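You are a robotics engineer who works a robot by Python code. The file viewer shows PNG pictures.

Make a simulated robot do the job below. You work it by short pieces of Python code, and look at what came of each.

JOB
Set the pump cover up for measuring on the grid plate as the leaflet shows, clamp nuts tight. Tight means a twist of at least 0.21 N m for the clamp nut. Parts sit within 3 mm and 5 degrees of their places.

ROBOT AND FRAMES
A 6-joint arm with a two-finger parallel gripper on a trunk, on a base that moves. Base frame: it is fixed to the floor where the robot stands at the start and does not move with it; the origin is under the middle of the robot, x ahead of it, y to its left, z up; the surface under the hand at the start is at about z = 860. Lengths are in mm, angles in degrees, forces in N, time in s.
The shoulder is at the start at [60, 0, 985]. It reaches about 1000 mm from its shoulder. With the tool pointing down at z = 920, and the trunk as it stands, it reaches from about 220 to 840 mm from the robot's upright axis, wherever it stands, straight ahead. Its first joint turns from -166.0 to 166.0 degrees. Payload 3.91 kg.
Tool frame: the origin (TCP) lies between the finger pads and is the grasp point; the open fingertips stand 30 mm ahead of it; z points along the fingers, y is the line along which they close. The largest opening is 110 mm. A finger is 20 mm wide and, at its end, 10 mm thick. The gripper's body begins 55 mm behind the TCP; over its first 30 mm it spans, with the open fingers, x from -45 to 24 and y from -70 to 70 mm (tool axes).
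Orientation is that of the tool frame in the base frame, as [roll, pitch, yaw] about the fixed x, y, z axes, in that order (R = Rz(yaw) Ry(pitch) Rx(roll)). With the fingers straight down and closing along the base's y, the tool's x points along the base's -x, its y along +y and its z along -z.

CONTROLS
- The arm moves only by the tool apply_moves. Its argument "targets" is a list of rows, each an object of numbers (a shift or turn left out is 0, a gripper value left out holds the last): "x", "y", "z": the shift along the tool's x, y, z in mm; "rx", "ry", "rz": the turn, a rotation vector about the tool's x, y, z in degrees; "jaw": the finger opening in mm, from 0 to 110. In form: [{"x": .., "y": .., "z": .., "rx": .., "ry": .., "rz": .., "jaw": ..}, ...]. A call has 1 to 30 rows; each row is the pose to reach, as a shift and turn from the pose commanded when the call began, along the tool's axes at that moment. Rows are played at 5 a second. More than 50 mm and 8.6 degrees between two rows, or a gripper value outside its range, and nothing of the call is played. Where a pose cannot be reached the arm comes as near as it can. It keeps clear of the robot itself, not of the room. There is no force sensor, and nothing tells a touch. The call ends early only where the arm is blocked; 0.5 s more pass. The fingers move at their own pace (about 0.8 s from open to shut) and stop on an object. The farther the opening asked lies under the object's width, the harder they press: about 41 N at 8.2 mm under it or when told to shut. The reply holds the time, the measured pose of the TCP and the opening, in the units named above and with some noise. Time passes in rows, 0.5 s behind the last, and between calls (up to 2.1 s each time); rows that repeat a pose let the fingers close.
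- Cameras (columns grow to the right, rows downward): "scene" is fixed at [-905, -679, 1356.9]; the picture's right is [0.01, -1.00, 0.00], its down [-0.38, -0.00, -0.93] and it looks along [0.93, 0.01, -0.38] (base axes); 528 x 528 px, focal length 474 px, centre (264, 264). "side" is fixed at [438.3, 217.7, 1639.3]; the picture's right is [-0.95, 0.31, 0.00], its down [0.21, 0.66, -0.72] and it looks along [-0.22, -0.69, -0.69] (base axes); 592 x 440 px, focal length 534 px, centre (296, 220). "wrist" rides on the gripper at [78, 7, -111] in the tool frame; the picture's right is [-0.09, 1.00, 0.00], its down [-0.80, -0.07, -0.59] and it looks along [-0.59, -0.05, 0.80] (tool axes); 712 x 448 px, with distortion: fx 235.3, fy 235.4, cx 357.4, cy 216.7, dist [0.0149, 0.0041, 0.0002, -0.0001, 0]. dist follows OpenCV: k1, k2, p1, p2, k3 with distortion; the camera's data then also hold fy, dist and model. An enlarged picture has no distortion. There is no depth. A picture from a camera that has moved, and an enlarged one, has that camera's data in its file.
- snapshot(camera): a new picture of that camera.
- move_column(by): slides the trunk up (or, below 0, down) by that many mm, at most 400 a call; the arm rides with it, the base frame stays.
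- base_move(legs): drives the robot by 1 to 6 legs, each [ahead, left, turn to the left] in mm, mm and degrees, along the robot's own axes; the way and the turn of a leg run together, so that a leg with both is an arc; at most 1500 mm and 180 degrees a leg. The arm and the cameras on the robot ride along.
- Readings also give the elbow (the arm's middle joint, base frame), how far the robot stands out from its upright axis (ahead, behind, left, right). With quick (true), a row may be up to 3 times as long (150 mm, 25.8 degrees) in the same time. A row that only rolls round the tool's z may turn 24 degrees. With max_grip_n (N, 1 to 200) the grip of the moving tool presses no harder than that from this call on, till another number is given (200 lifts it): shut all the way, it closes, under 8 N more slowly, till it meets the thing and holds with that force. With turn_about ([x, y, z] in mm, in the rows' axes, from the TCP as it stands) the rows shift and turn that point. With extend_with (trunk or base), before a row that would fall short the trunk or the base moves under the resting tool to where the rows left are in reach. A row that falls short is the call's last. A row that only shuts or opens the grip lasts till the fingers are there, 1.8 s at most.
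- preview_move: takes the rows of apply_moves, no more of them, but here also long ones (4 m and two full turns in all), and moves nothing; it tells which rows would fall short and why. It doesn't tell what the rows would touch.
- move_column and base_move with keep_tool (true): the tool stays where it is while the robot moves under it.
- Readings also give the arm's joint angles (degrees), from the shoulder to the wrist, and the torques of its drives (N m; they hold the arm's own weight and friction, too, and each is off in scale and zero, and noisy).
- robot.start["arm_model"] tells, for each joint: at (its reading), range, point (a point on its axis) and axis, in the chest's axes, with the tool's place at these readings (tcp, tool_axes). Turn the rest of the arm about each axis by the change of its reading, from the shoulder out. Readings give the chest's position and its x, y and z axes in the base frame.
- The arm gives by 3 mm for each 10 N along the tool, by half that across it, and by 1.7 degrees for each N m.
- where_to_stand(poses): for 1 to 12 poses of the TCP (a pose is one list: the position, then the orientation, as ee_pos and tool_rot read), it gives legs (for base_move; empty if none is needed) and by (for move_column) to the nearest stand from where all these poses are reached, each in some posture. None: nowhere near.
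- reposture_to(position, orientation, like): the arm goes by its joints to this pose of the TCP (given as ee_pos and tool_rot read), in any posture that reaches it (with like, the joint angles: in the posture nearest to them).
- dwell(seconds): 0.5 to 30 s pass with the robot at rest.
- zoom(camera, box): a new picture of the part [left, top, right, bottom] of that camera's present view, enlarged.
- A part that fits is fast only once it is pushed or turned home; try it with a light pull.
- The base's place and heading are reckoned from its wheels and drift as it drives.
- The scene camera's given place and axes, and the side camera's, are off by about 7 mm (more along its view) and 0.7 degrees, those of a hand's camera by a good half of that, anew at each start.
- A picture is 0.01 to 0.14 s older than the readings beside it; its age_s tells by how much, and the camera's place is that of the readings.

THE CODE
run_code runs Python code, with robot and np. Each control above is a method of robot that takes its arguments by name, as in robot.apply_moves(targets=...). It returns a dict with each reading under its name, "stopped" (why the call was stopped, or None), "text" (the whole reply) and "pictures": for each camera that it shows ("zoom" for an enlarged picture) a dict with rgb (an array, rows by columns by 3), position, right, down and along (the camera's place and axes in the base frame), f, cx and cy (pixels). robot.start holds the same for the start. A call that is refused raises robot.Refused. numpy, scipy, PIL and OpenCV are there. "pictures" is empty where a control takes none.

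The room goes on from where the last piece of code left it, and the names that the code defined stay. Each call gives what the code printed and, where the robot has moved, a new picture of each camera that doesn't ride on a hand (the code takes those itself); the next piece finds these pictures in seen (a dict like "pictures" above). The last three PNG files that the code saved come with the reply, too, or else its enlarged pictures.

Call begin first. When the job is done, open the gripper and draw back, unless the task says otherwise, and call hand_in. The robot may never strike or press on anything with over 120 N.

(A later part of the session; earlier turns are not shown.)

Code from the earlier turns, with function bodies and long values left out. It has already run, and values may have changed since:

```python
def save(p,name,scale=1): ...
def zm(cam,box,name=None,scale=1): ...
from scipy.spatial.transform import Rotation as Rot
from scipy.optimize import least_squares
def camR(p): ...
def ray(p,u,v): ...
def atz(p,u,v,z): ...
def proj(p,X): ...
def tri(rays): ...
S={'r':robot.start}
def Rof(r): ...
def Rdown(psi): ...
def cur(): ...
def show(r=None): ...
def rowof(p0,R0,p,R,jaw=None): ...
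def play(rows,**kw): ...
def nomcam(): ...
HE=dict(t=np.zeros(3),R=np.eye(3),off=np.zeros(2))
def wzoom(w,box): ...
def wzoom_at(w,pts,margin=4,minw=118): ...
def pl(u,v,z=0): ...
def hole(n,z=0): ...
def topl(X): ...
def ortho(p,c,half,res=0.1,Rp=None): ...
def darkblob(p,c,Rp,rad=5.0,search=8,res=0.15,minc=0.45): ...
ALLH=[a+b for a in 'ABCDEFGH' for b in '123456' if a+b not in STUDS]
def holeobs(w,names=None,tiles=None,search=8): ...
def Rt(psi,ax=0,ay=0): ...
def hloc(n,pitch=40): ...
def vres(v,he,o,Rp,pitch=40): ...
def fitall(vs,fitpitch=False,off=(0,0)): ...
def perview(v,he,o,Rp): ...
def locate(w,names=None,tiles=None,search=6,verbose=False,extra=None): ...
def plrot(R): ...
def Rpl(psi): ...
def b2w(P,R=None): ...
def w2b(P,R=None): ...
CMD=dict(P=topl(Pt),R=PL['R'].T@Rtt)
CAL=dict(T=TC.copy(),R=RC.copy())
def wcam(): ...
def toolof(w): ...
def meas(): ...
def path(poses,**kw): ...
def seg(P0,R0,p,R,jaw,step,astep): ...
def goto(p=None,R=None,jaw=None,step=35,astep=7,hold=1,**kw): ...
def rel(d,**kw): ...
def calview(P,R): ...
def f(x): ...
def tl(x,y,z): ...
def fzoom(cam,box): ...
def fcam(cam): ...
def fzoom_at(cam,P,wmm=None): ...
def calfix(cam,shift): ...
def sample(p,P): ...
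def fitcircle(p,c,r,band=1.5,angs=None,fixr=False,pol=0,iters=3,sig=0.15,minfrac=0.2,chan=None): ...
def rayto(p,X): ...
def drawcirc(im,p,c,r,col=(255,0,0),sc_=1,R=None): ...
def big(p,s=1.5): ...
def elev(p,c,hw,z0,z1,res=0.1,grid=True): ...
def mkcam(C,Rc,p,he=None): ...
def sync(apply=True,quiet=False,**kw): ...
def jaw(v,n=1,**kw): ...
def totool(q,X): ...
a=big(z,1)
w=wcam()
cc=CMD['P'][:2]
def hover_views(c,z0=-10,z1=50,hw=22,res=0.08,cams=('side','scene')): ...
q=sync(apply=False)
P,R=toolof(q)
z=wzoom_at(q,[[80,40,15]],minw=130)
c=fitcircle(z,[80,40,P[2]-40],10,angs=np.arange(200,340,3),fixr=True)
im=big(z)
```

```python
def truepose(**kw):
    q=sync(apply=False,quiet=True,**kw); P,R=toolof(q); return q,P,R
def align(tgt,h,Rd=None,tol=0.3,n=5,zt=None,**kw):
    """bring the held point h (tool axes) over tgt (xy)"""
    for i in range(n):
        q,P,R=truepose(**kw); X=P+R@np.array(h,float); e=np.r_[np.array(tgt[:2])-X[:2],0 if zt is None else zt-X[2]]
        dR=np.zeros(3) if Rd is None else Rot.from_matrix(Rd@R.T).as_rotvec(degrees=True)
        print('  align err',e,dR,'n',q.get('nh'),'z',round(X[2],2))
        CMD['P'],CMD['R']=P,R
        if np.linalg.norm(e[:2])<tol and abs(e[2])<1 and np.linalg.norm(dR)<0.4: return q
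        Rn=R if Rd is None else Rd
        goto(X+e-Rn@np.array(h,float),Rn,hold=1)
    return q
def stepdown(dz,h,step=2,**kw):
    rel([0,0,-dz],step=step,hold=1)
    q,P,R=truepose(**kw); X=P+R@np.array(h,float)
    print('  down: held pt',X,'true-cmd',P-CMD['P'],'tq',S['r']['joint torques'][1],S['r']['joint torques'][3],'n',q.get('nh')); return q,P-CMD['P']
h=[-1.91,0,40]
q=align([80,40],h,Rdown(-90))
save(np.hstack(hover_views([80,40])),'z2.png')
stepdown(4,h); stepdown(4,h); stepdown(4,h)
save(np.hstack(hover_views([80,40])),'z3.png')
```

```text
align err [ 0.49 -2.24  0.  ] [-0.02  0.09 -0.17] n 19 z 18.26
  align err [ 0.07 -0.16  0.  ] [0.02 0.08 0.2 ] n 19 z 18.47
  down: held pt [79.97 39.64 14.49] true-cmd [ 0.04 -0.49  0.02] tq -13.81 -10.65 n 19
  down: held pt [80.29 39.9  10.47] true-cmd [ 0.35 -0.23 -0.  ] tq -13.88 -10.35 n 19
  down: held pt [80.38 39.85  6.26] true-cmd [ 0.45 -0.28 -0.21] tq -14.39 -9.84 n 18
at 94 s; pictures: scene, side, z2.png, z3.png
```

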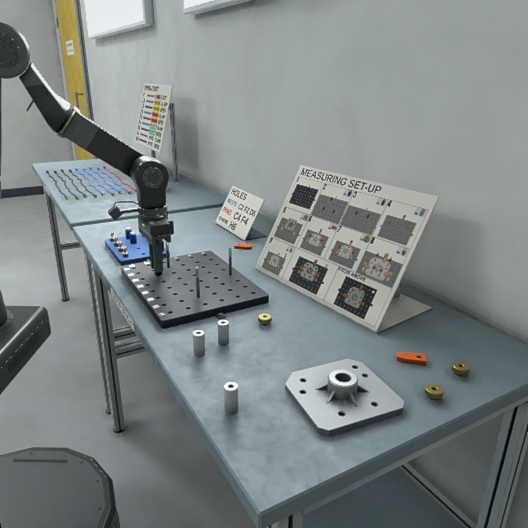

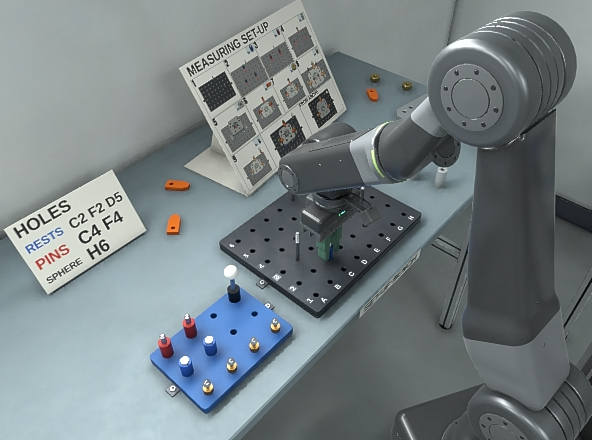

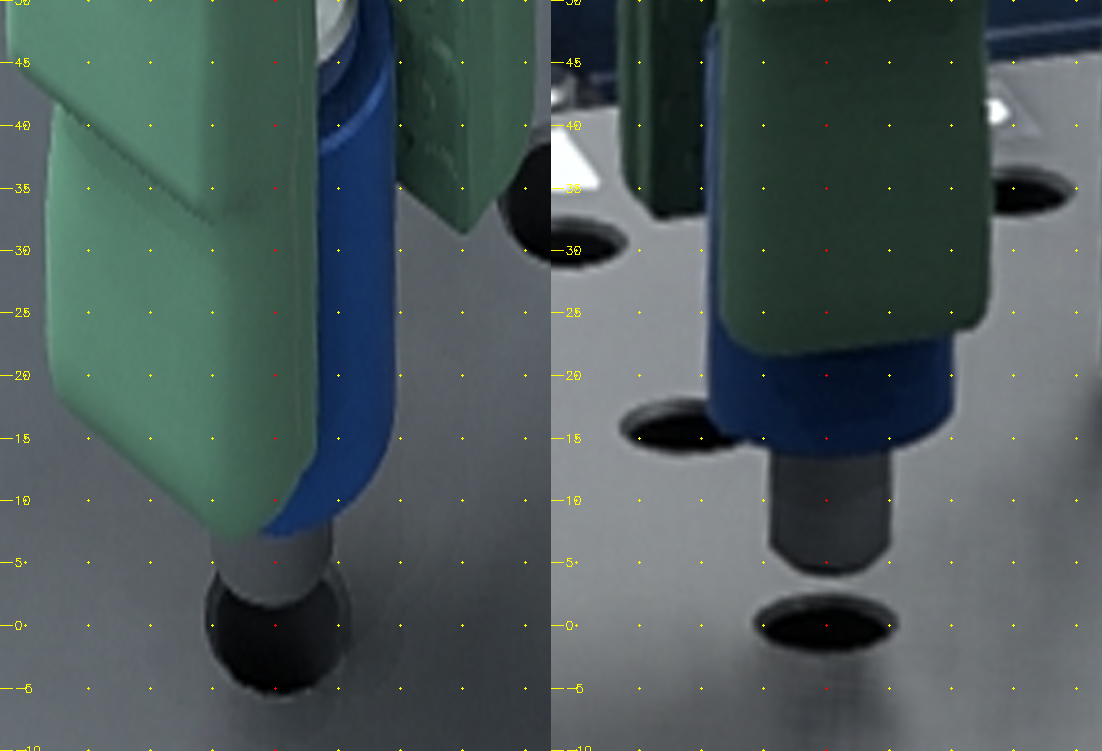

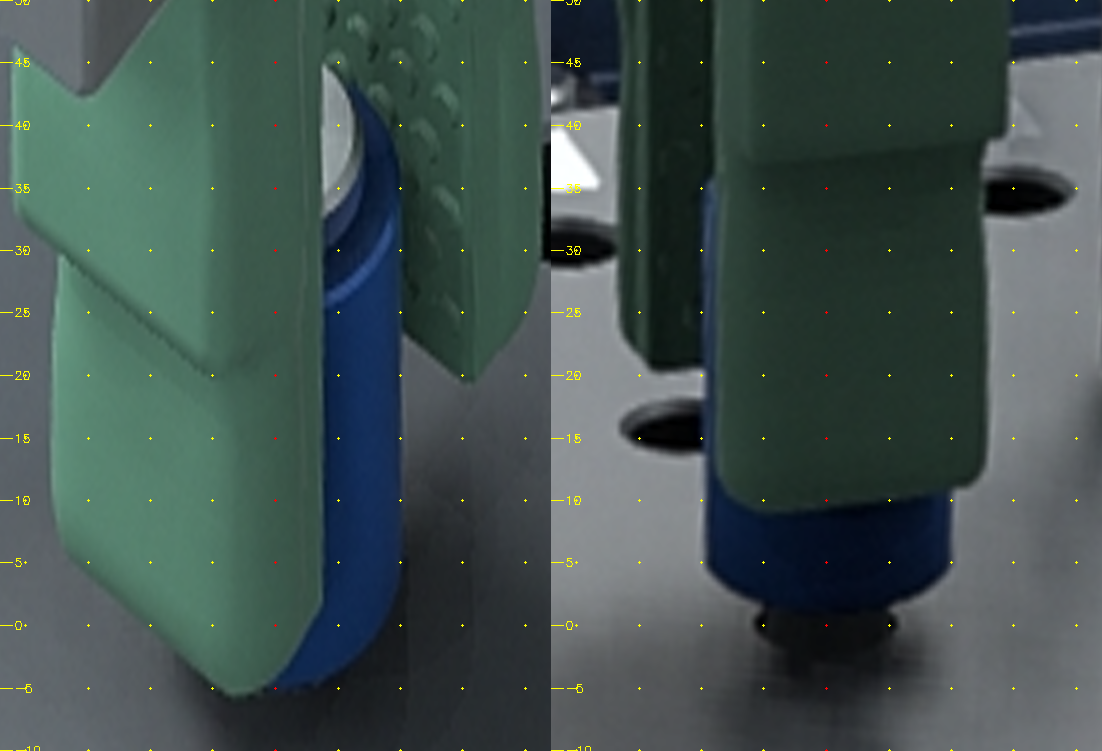

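```python
for i in range(5): stepdown(2,h)
save(np.hstack(hover_views([80,40])),'z3.png')
```

```text
down: held pt [80.28 39.57  4.59] true-cmd [ 0.35 -0.54  0.12] tq -14.05 -9.58 n 18
  down: held pt [80.06 39.76  2.19] true-cmd [ 0.07 -0.36 -0.28] tq -13.84 -8.93 n 19
  down: held pt [80.13 39.72  1.62] true-cmd [ 0.17 -0.46  1.15] tq -13.74 -7.9 n 18
  down: held pt [80.1  39.75  1.6 ] true-cmd [ 0.08 -0.41  3.13] tq -11.09 -6.9 n 17
  reading off by [ 0.62 -1.11  7.09]
  down: held pt [80.1  39.79  1.56] true-cmd [ 0.15 -0.42  5.08] tq -8.46 -5.92 n 15
at 97 s; pictures: scene, side, z3.png
```

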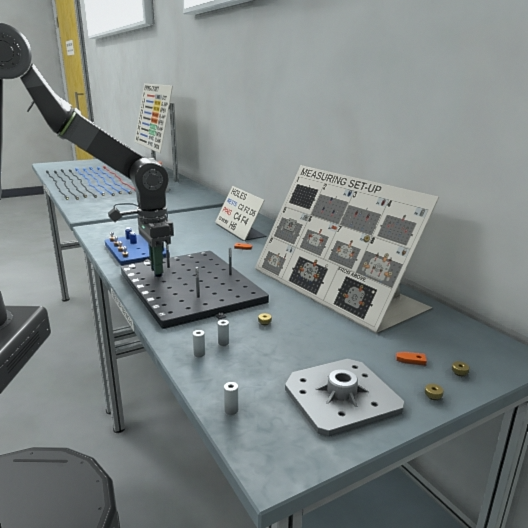

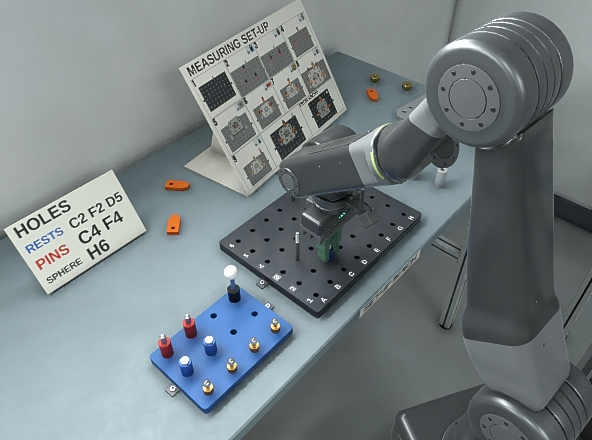

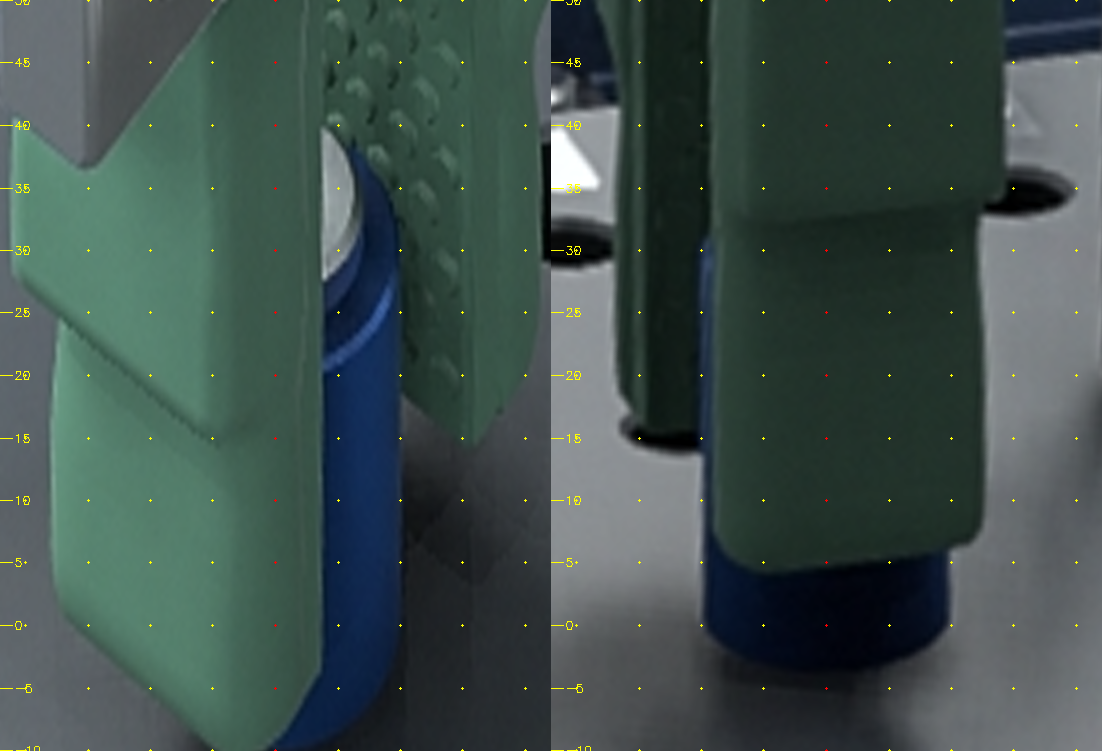

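```python
stepdown(-5,h); stepdown(-1.5,h); stepdown(-1.5,h)
a=hover_views([80,40],z1=20,cams=('scene',))
stepdown(7,h)
b=hover_views([80,40],z1=20,cams=('scene',))
save(np.hstack(a+b),'z3.png')
```

```text
down: held pt [80.08 39.83  1.64] true-cmd [ 0.05 -0.26  0.17] tq -13.65 -9.8 n 18
  down: held pt [80.06 39.85  1.73] true-cmd [-0.01 -0.21 -1.24] tq -14.55 -9.11 n 18
  down: held pt [80.03 39.85  3.63] true-cmd [-0.05 -0.21 -0.84] tq -15.64 -9.8 n 18
  down: held pt [80.06 39.86  1.58] true-cmd [ 0.03 -0.33  4.11] tq -11.36 -6.45 n 16
at 100 s; pictures: scene, side, z3.png
```

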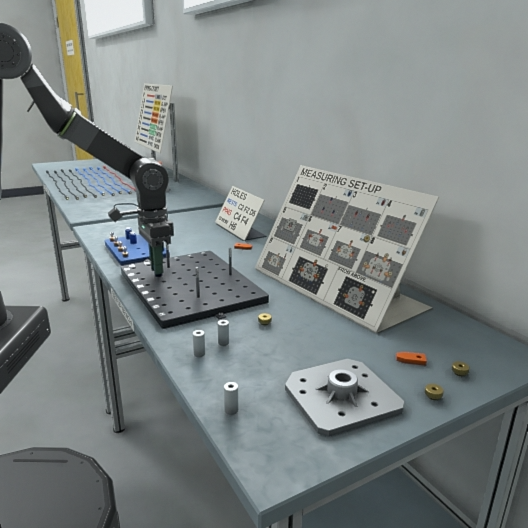

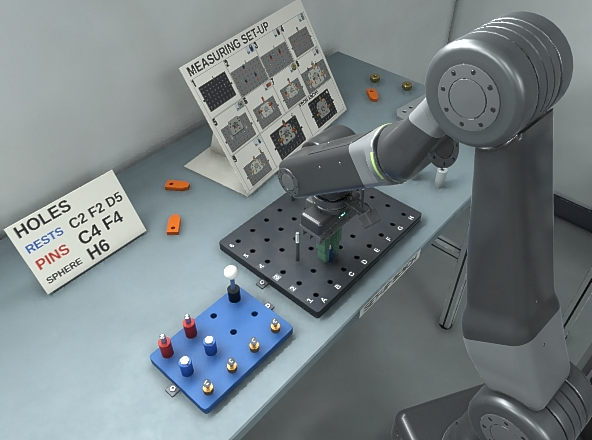

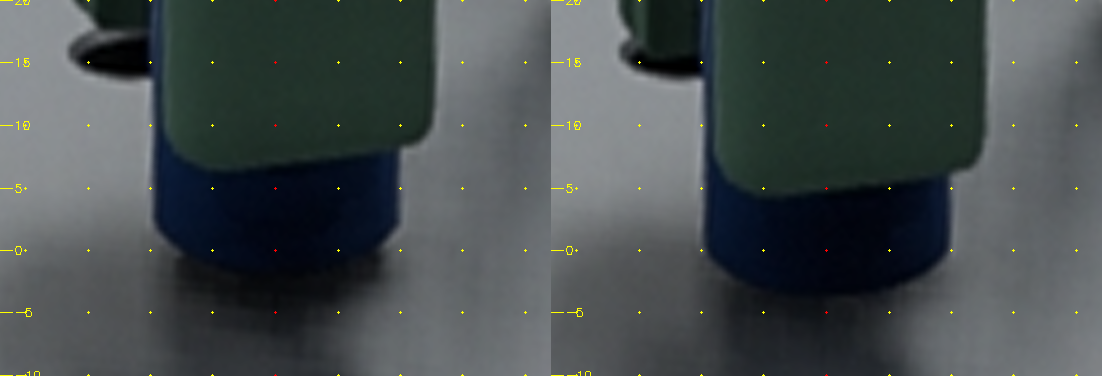

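```python
def release(up,open_to,ztop=145):
    rel([0,0,up],step=3,hold=0); jaw(open_to); jaw(open_to)
    rel([0,0,30],step=15,hold=0); goto([*CMD['P'][:2],ztop],step=35,hold=0)
release(3.5,34)
goto([-90,60,170],-90); q=sync()
RH={}
for n,c in dict(r01=[-100.3,54.4,-2.8],r12=[-150.2,104.4,-2.8],r11=[-150.2,54.4,-2.8]).items():
    z=wzoom_at(q,[c],minw=200); b=darkblob(z,np.array(c),np.eye(3),minc=0.7); s_=fzoom_at('side',c,200); b2=darkblob(s_,np.array(c),np.eye(3),minc=0.7)
    print(n,b,b2, tri([rayto(z,b[0]),rayto(s_,b2[0])]) if b and b2 else None)
save(wzoom(q,[150,0,550,252]),'z1.png',1.5)
```

```text
sync n 38 rms 0.062 true-cmd [ 1.08  0.05 -0.06] [ 0.04 -0.    0.14]
r01 (array([-100.01,   54.58,   -2.8 ]), np.float64(5.474746994864803), np.float64(0.08274154714414607)) (array([-100.56,   54.22,   -2.8 ]), np.float64(5.5014993890562), np.float64(0.07951374115379868)) (array([-100.01,   54.87,   -3.94]), [0.005104001843598762, 0.005104001843581838])
r12 (array([-149.71,  104.32,   -2.8 ]), np.float64(5.4910749374561965), np.float64(0.08090441995169233)) (array([-150.48,  104.13,   -2.8 ]), np.float64(5.510604607657278), np.float64(0.07693337992723881)) (array([-149.95,  104.9 ,   -4.09]), [0.036003075586787156, 0.03600307558676677])
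r11 (array([-149.67,   54.59,   -2.8 ]), np.float64(5.460993795689513), np.float64(0.09214897571417166)) (array([-150.49,   54.17,   -2.8 ]), np.float64(5.525530608731956), np.float64(0.0730613515637118)) (array([-149.91,   54.95,   -4.19]), [0.003123650503342616, 0.0031236505033160737])
at 106 s; pictures: scene, side, z1.png
```

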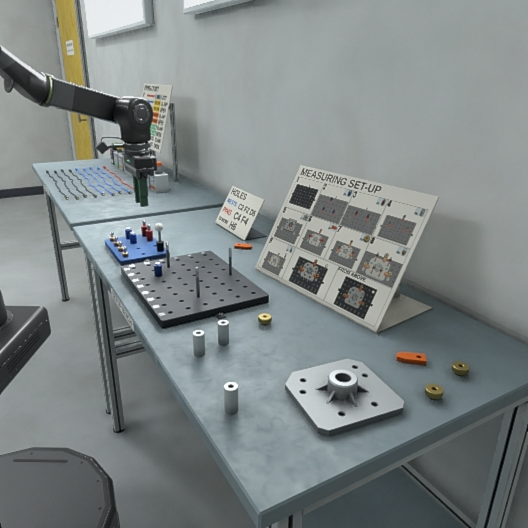

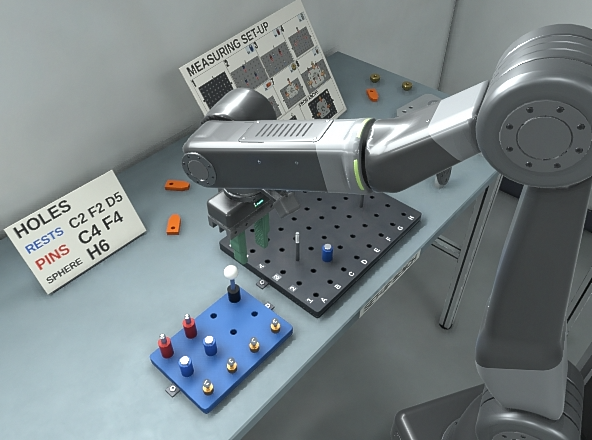

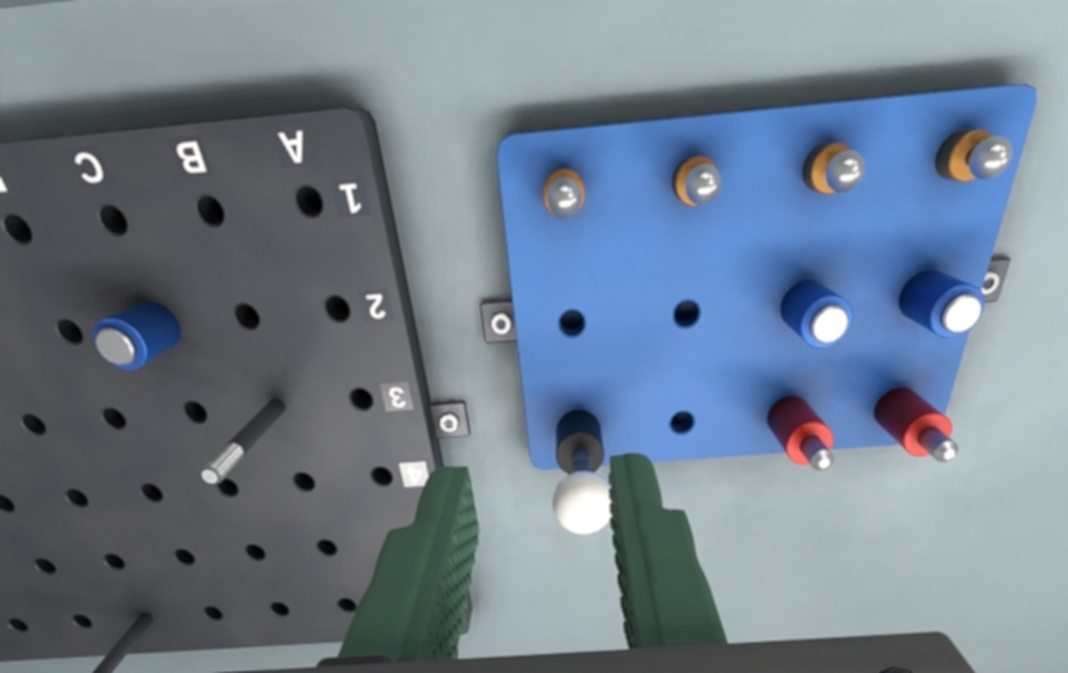

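```python
LM={a+b:np.array(['ABCDEFGH'.index(a)*40.,(int(b)-1)*40.,0]) for a in 'ABCDEFGH' for b in '123456'}
for i in range(4):
    for j in range(3): LM['r%d%d'%(i,j)]=np.array([-100-50.*i,5+50.*j-0.1,-4.05])
def hole(n,z=0): return LM[n]+np.array([0,0,z])
def hloc(n,pitch=40): return LM[n]
ALLH=[n for n in ALLH if n!='C2']+['r01','r12','r11']
def holeobs(w,names=None,tiles=None,search=8):
    names=names or ALLH; obs=[]; done=set()
    tiles=tiles or [[170,0,550,239],[0,0,380,239],[332,0,712,239]]
    for ti,tb in enumerate(tiles):
        todo=[]
        for n in names:
            if n in done: continue
            d=LM[n]-w['position']
            if d@w['along']<30 or -d[2]/np.linalg.norm(d)<0.45: continue
            u,v=proj(w,LM[n])[0]
            if tb[0]+5<u<tb[2]-5 and 3<v<tb[3]: todo.append(n)
        if not todo or (len(obs)>=18 and ti>0): continue
        z=wzoom(w,tb)
        for n in todo:
            b=darkblob(z,LM[n],np.eye(3),search=search,minc=0.6)
            if b is None: continue
            u,v=proj(z,b[0])[0]; done.add(n)
            obs.append(dict(n=n,u=u,v=v,raw=z['raw'],r=b[1],rms=b[2],X=b[0]))
    return dict(C=w['C0'],R=w['R0'],obs=obs,r=S['r'])
def locate(w,names=None,tiles=None,search=6,verbose=False,wr=0.3):
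    v=holeobs(w,names,tiles,search)
    if len(v['obs'])<3: print('few holes',len(v['obs'])); return None
    def he_(x): return dict(t=x[:3],R=Rot.from_rotvec(x[3:],degrees=True).as_matrix(),off=HE['off'])
    for it in range(3):
        def f(x): return np.r_[vres(v,he_(x),np.zeros(3),np.eye(3)),x[3:]*wr,x[:3]*0.01]
        s=least_squares(f,np.zeros(6),loss='soft_l1',f_scale=0.1)
        e=np.linalg.norm(s.fun[:-6].reshape(-1,2),axis=1); keep=e<max(0.25,2.5*np.median(e))
        if keep.all() or keep.sum()<4: break
        v['obs']=[ob for ob,k in zip(v['obs'],keep) if k]
    h=he_(s.x); q=mkcam(w['C0']+w['R0']@h['t'],w['R0']@h['R'],w); q['nh']=len(v['obs']); q['rms']=float(np.sqrt(np.mean(e**2)))
    return q
RACKZ=-3.4
def pick_rack(n,zg,psi=-90,op=36,zpre=None):
    c=LM[n][:2]
    goto([*c,max(CMD['P'][2],125)],psi,jaw=op); sync()
    goto([*c,zpre or zg+36],psi,step=25); sync()
    goto([*c,zg+8],psi,step=14); sync()
    goto([*c,zg],psi,step=8)
    jaw(0); jaw(0)
    q,P,R=truepose(); hz=P[2]-RACKZ; print('grip at',P,'open',S['r']['opening'],'hz',hz)
    rel([0,0,8],step=4,hold=0); rel([0,0,16],step=8,hold=0); goto([*c,150],step=30,hold=0)
    ALLH.append(n); return hz
def inhand(q,hz,r,name=None,angs=None,h0=(0,0)):
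    P,R=toolof(q); c0=P+R@np.array([h0[0],h0[1],hz])
    psi=np.degrees(np.arctan2(R[1,0],R[0,0]))
    z=wzoom_at(q,[c0],minw=130)
    c=fitcircle(z,c0,r,band=2.5,angs=psi+np.arange(-66,67,3) if angs is None else psi+angs,fixr=True); h=R.T@(c[0]-P); print('in hand',h,'score',c[2])
    im=big(z,1.2); drawcirc(im,z,c[0],r,sc_=1.2)
    return h,im
hz=pick_rack('r21',37)
goto([200,40,150],-90); sync(); goto([200,40,hz+40],-90,step=25); goto([200,40,hz+17],step=10)
q,P,R=truepose(); h,im=inhand(q,hz,10); save(im,'z1.png')
q=align([200,40],h,Rdown(-90))
save(np.hstack(hover_views([200,40])),'z2.png')
```

```text
sync n 26 rms 0.054 true-cmd [-1.5   0.97 -0.38] [-0.02 -0.17  0.08]
sync n 9 rms 0.031 true-cmd [ 0.39 -0.77 -0.1 ] [-0.02  0.31  0.08]
sync n 7 rms 0.036 true-cmd [ 0.65 -0.01  0.9 ] [-0.1   0.27 -0.46]
grip at [-200.32   55.05   36.49] open 18.1 hz 39.89096895017676
sync n 29 rms 0.064 true-cmd [-1.14  1.8   2.07] [-0.03 -0.44  0.08]
in hand [-0.07  0.06 39.89] score 0.9111111111111111
  align err [0.64 0.72 0.  ] [ 0.01 -0.09 -0.12] n 19 z 17.64
  align err [-0.07 -0.    0.  ] [-0.05 -0.09 -0.13] n 20 z 16.34
at 120 s; pictures: scene, side, z1.png, z2.png
```

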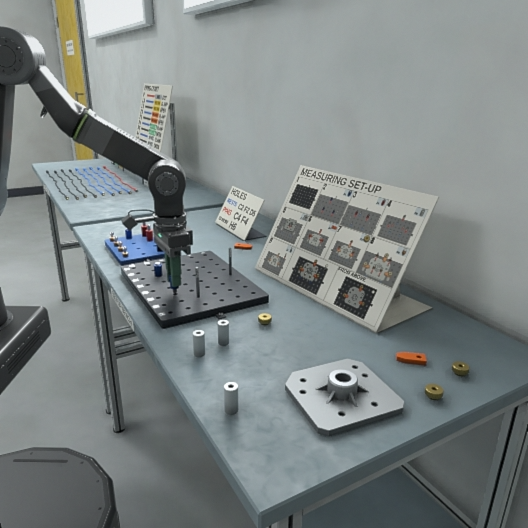

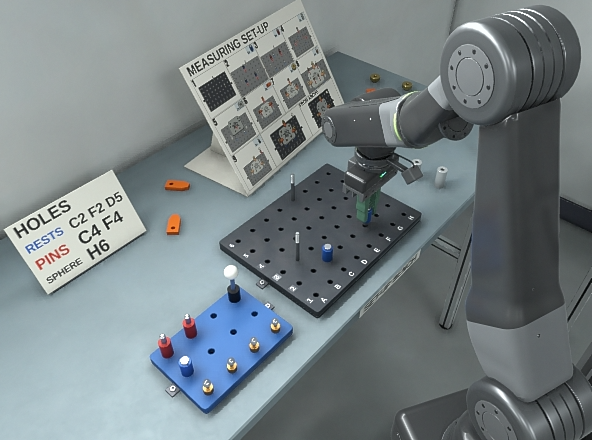

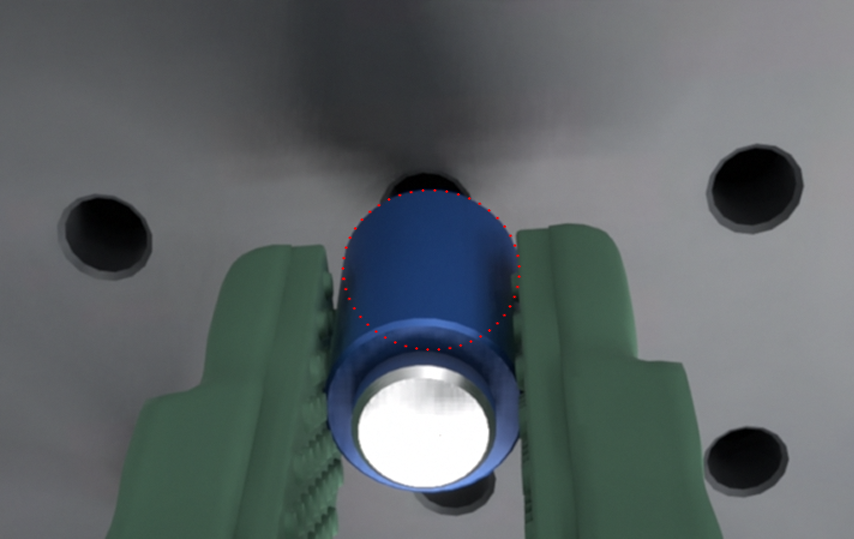

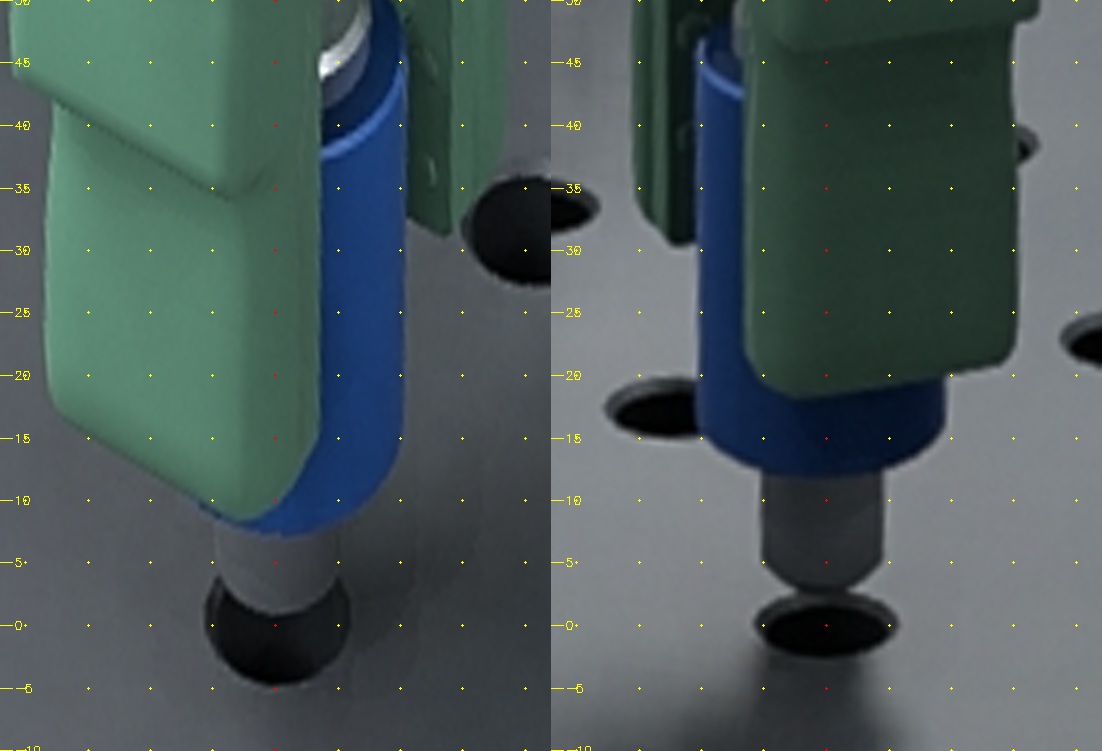

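```python
def push_home(h,zseat,over=4.0,first=7):
    """lower until held point h reaches zseat and the arm gives by `over` mm"""
    q,d=stepdown(first,h,step=2)
    for i in range(8):
        P,R=toolof(q); X=P+R@np.array(h); gap=X[2]-zseat
        if d[2]>2.5 and gap>1.8: print('BLOCKED early, gap',gap); return False,d[2]
        if d[2]>over-0.7: print('seated, gap',round(gap,2)); return True,d[2]
        q,d=stepdown(min(5,max(gap,0)+over-d[2]),h,step=2)
    return False,d[2]
ok,dz=push_home(h,0.6)
if ok:
    a=hover_views([200,40],z1=20,cams=('scene',))
    release(dz-0.5,34); ALLH.remove('F2')
    hz=pick_rack('r31',37)
    T=LM['D5'][:2]
    goto([*T,150],-90); sync(); goto([*T,hz+40],-90,step=25); goto([*T,hz+17],step=10)
    q,P,R=truepose(); h,im=inhand(q,hz,10); save(im,'z1.png')
    q=align(T,h,Rdown(-90))
    save(np.hstack(hover_views(T)),'z2.png'); save(a[0],'z3.png')
```

```text
down: held pt [200.19  40.18   9.73] true-cmd [0.04 0.19 0.39] tq -15.24 -8.74 n 19
  down: held pt [200.18  40.36   5.05] true-cmd [-0.    0.36  0.71] tq -15.72 -9.75 n 20
  down: held pt [200.16  40.38   0.45] true-cmd [-0.02  0.4   1.12] tq -15.38 -9.53 n 19
  reading off by [-0.41 -2.38  6.31]
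  down: held pt [200.16  40.38   0.44] true-cmd [0.02 0.39 3.98] tq -12.7 -7.53 n 19
seated, gap -0.16
sync n 19 rms 0.037 true-cmd [-0.09  1.58  0.98] [ 0.14 -0.03  0.15]
sync n 7 rms 0.037 true-cmd [ 0.52 -1.   -0.7 ] [ 0.02  0.01 -0.36]
sync n 6 rms 0.033 true-cmd [ 0.35  0.92 -0.08] [0.06 0.05 0.17]
grip at [-250.06   53.98   37.15] open 18.6 hz 40.55261364105757
sync n 27 rms 0.048 true-cmd [-0.61 -0.09  0.25] [-0.03 -0.05  0.15]
in hand [-1.2  -0.02 40.55] score 0.9555555555555556
  align err [ 0.18 -1.03  0.  ] [ 0.19 -0.03  0.35] n 22 z 17.14
  align err [-0.42  0.71  0.  ] [ 0.23 -0.03 -0.1 ] n 22 z 17.44
  align err [0.21 0.64 0.  ] [-0.16  0.2  -0.16] n 23 z 17.03
  align err [-0.44 -0.47  0.  ] [-0.16  0.19 -0.15] n 22 z 17.45
  align err [ 0.09 -0.4   0.  ] [ 0.07 -0.55  0.37] n 23 z 17.02
at 146 s; pictures: scene, side, z1.png, z2.png, z3.png
```

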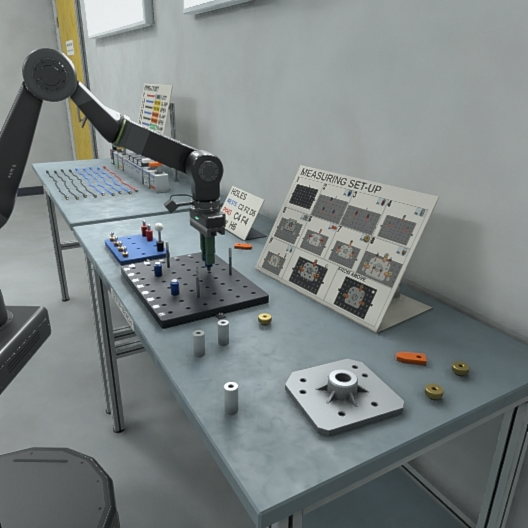

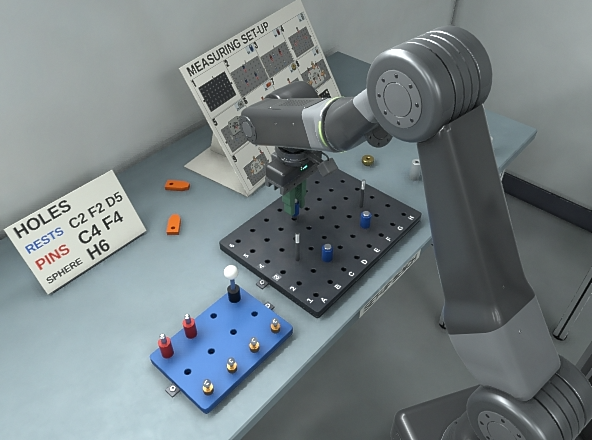

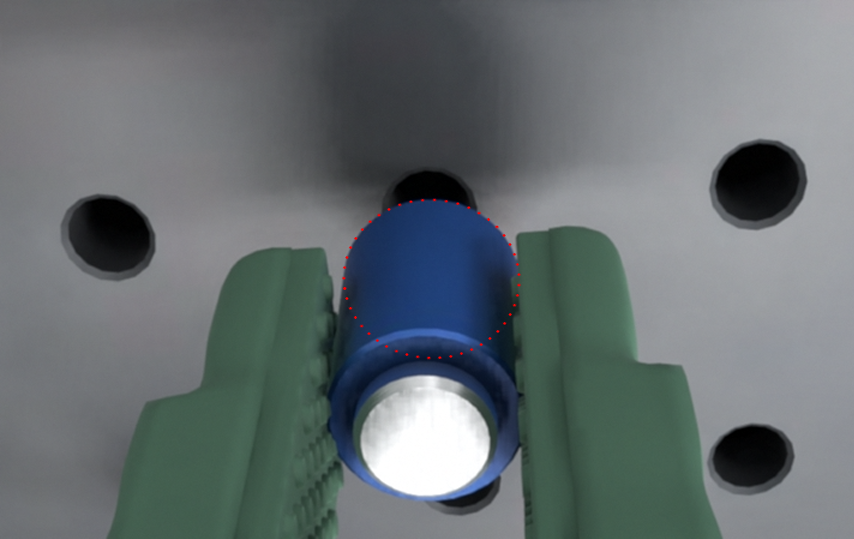

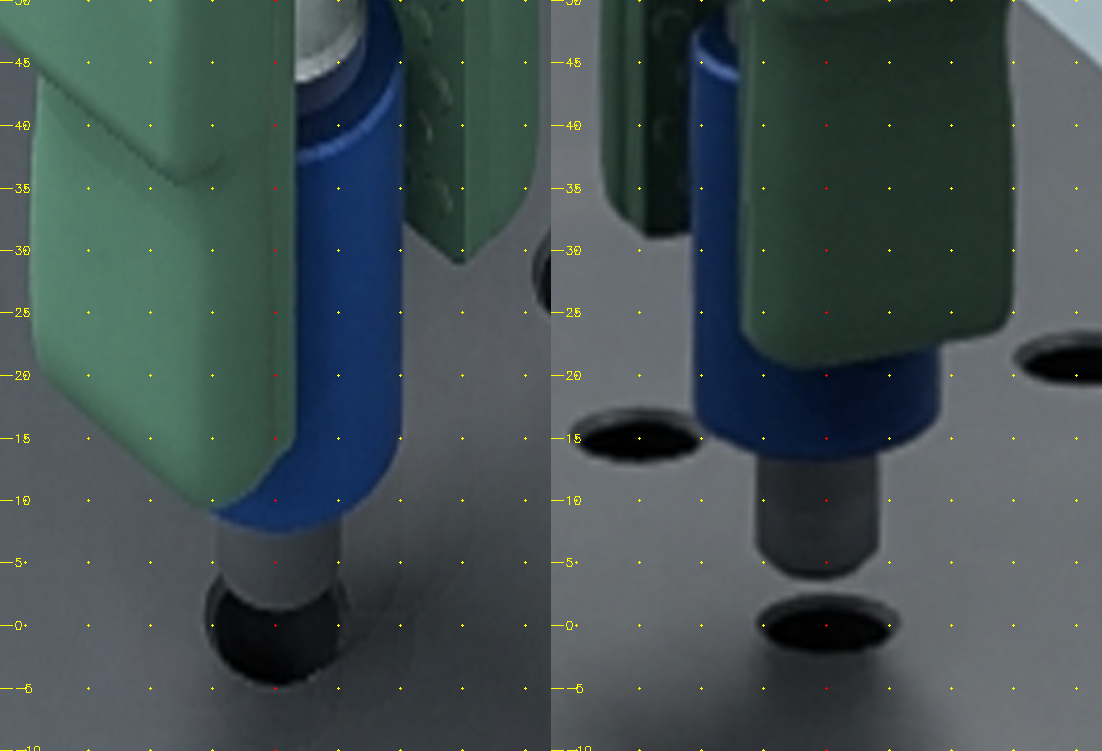

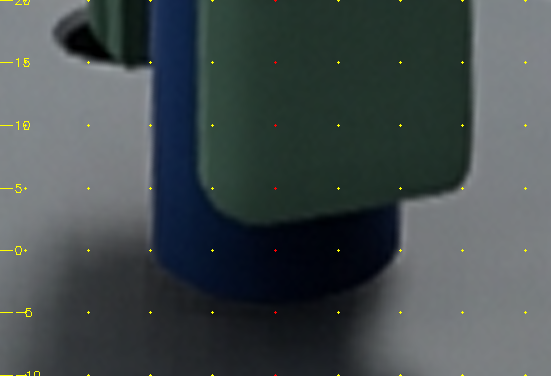

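```python
def align(tgt,h,Rd=None,tol=0.35,n=6,zt=None,rtol=0.6,**kw):
    for i in range(n+1):
        q,P,R=truepose(**kw); X=P+R@np.array(h,float); e=np.r_[np.array(tgt[:2])-X[:2],0 if zt is None else zt-X[2]]
        dR=np.zeros(3) if Rd is None else Rot.from_matrix(Rd@R.T).as_rotvec(degrees=True)
        print('  align err',e,dR,'n',q.get('nh'),'z',round(X[2],2))
        CMD['P'],CMD['R']=P,R
        if i==n or (np.linalg.norm(e[:2])<tol and abs(e[2])<1 and np.linalg.norm(dR)<rtol): return q
        Rn=R if np.linalg.norm(dR)<rtol else Rd
        g=1 if np.linalg.norm(e)>1.2 else 0.7
        goto(X+g*e-Rn@np.array(h,float),Rn,hold=1)
q=align(T,h,Rdown(-90))
ok,dz=push_home(h,0.6)
def to_hole(T,hz,r,zs=0.6,psi=-90,hov=16.5,zt=150):
    goto([*T,zt],psi); sync(); goto([*T,hz+zs+hov+23],psi,step=25); goto([*T,hz+zs+hov],step=10)
    q,P,R=truepose(); h,im=inhand(q,hz,r); save(im,'z1.png')
    q=align(T,h,Rdown(psi))
    save(np.hstack(hover_views(T,zs-10.6,zs+49.4)),'z2.png'); return h
if ok:
    a=hover_views(T,z1=20,cams=('scene',))
    release(dz-0.5,34); ALLH.remove('D5')
    hz=pick_rack('r22',37,zpre=88)
    T=LM['C4'][:2]; h=to_hole(T,hz,10); save(a[0],'z3.png')
```

```text
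align err [0.42 0.35 0.  ] [-0.06  0.17 -0.15] n 22 z 17.01
  align err [0.53 0.4  0.  ] [-0.06  0.13 -0.15] n 22 z 17.09
  align err [-0.49 -0.02  0.  ] [-0.07  0.14 -0.14] n 22 z 17.36
  align err [ 0.08 -0.52  0.  ] [-0.08  0.13 -0.15] n 23 z 17.54
  align err [-0.07 -0.38  0.  ] [-0.07  0.13 -0.15] n 23 z 17.08
  align err [0.2  0.89 0.  ] [-0.06  0.14 -0.14] n 22 z 16.87
  align err [-0.15 -0.24  0.  ] [-0.05  0.14 -0.15] n 22 z 17.14
  down: held pt [119.97 160.05  10.94] true-cmd [-0.2  -0.21  0.8 ] tq -18.99 -9.92 n 22
  down: held pt [120.35 160.21   5.68] true-cmd [ 0.2  -0.05  0.54] tq -20.38 -11.25 n 21
  down: held pt [120.15 160.27   0.55] true-cmd [-0.01  0.03  0.41] tq -19.95 -10.82 n 21
  down: held pt [120.14 160.29   0.28] true-cmd [-0.03  0.02  3.73] tq -15.51 -7.65 n 20
seated, gap -0.32
sync n 27 rms 0.064 true-cmd [-0.58 -0.72 -0.97] [ 0.03 -0.17  0.18]
sync n 18 rms 0.070 true-cmd [0.36 0.23 0.12] [ 0.02  0.22 -0.34]
sync n 9 rms 0.046 true-cmd [0.69 0.81 0.71] [-0.24 -0.16  0.14]
grip at [-199.98  104.54   36.31] open 18.3 hz 39.70731244365759
sync n 27 rms 0.045 true-cmd [-0.27 -0.69 -0.55] [ 0.29 -0.09  0.16]
in hand [-0.66 -0.   39.71] score 0.9555555555555556
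  align err [1.04 0.13 0.  ] [-0.04  0.05  0.33] n 18 z 16.97
  align err [0.64 0.2  0.  ] [-0.04  0.05  0.33] n 18 z 16.85
  align err [-0.6  -0.31  0.  ] [-0.05  0.05  0.32] n 18 z 17.12
  align err [-0.56 -0.19  0.  ] [-0.04  0.06  0.33] n 18 z 17.06
  align err [ 0.03 -0.51  0.  ] [-0.05  0.05  0.35] n 18 z 17.27
  align err [0.42 0.17 0.  ] [-0.03  0.05  0.32] n 18 z 17.31
  align err [0.25 0.61 0.  ] [-0.05  0.05  0.33] n 18 z 17.56
at 175 s; pictures: scene, side, z1.png, z2.png, z3.png
```

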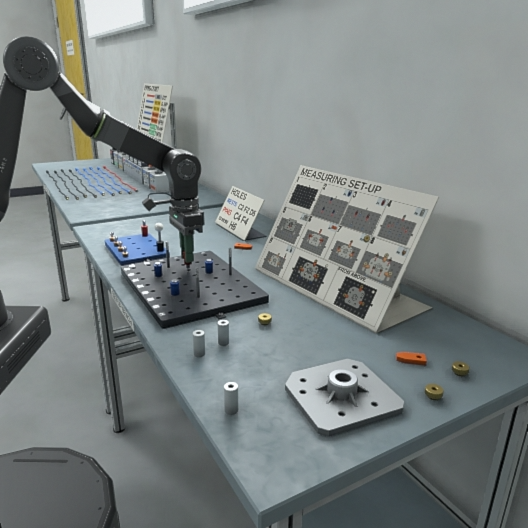

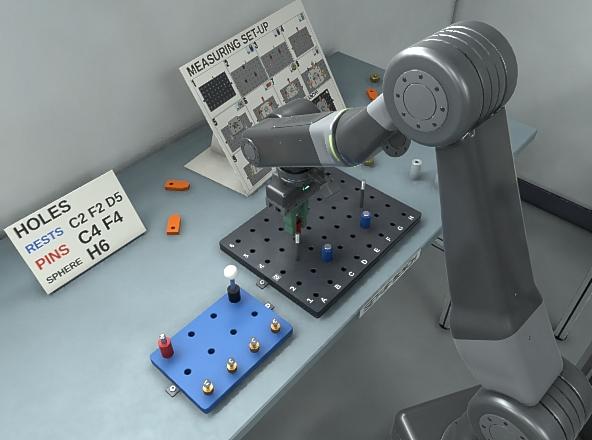

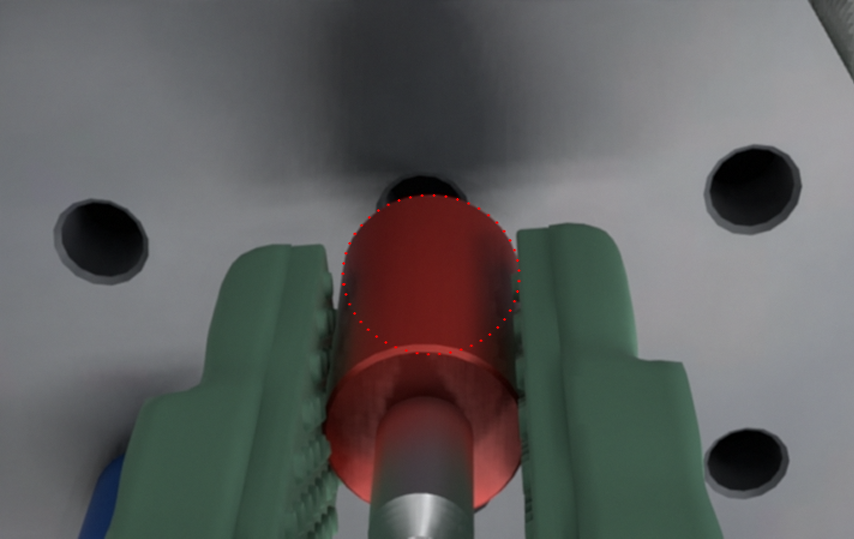

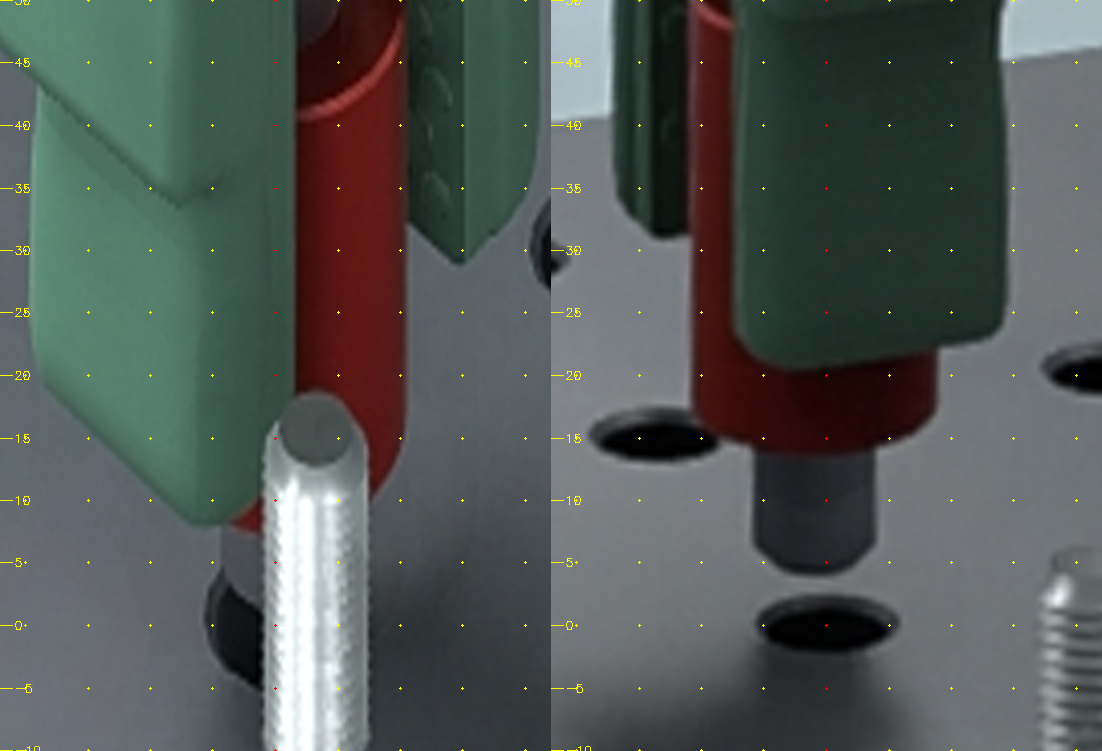

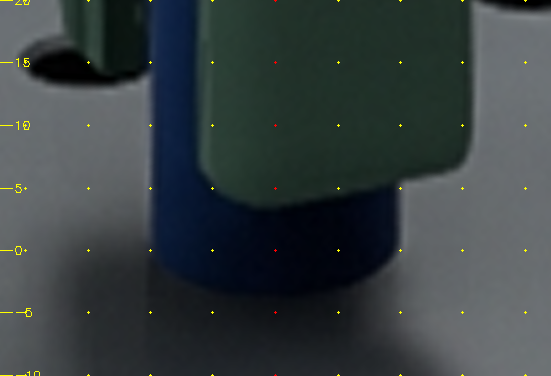

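```python
def align(tgt,h,Rd=None,tol=0.45,n=4,zt=None,rtol=0.6,**kw):
    """averaging servo: CMD is moved part of the way to each measured true pose"""
    k=0
    for i in range(n+1):
        q,P,R=truepose(**kw); X=P+R@np.array(h,float); e=np.r_[np.array(tgt[:2])-X[:2],0 if zt is None else zt-X[2]]
        dR=np.zeros(3) if Rd is None else Rot.from_matrix(Rd@R.T).as_rotvec(degrees=True)
        print('  align err',e,dR,'n',q.get('nh'),'z',round(X[2],2))
        k+=1; CMD['P']=CMD['P']+(P-CMD['P'])/k; CMD['R']=R
        if i==n or (np.linalg.norm(e[:2])<tol and abs(e[2])<1 and np.linalg.norm(dR)<rtol): return q
        Rn=R
        if np.linalg.norm(dR)>=rtol: Rn=Rd; k=0
        Xc=CMD['P']+R@np.array(h,float)
        goto(np.r_[tgt[:2],Xc[2] if zt is None else zt]-Rn@np.array(h,float),Rn,hold=1)
rel([0.15,0.45,0])
ok,dz=push_home(h,0.6)
if ok:
    a=hover_views(T,z1=20,cams=('scene',))
    release(dz-0.5,34); ALLH.remove('C4')
    hz=pick_rack('r32',37,zpre=88)
    T=LM['F4'][:2]; h=to_hole(T,hz,10); save(a[0],'z3.png')
```

```text
down: held pt [ 79.97 120.61  11.15] true-cmd [0.08 0.8  0.59] tq -16.71 -10.6 n 18
  down: held pt [ 80.15 120.46   5.73] true-cmd [0.28 0.69 0.17] tq -17.71 -10.41 n 22
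  down: held pt [ 80.15 120.35   0.53] true-cmd [ 0.27  0.58 -0.03] tq -18.15 -10.18 n 21
  down: held pt [ 80.14 120.36   0.48] true-cmd [0.28 0.49 3.95] tq -11.72 -6.5 n 20
seated, gap -0.12
sync n 21 rms 0.051 true-cmd [0.01 0.53 0.66] [-0.18  0.29  0.17]
sync n 11 rms 0.029 true-cmd [ 1.44 -0.28  0.48] [ 0.1  -0.    0.13]
sync n 7 rms 0.044 true-cmd [-0.27 -0.45 -0.32] [-0.18 -0.1  -0.22]
grip at [-249.53  105.18   37.05] open 18.2 hz 40.454030780594884
sync n 27 rms 0.060 true-cmd [ 0.36 -0.62 -0.2 ] [-0.04  0.16 -0.07]
in hand [-0.17  0.03 40.45] score 1.0
  align err [ 0.01 -1.9   0.  ] [-0.14 -0.06  0.05] n 22 z 18.4
  align err [ 0.68 -0.07  0.  ] [-0.22 -0.03  0.05] n 22 z 17.69
  align err [0.6  0.16 0.  ] [-0.2  -0.04  0.05] n 22 z 17.0
  align err [0.59 0.12 0.  ] [-0.2  -0.04  0.05] n 22 z 17.04
  align err [-0.19  0.69  0.  ] [-0.2  -0.05  0.06] n 22 z 17.29
at 202 s; pictures: scene, side, z1.png, z2.png, z3.png
```

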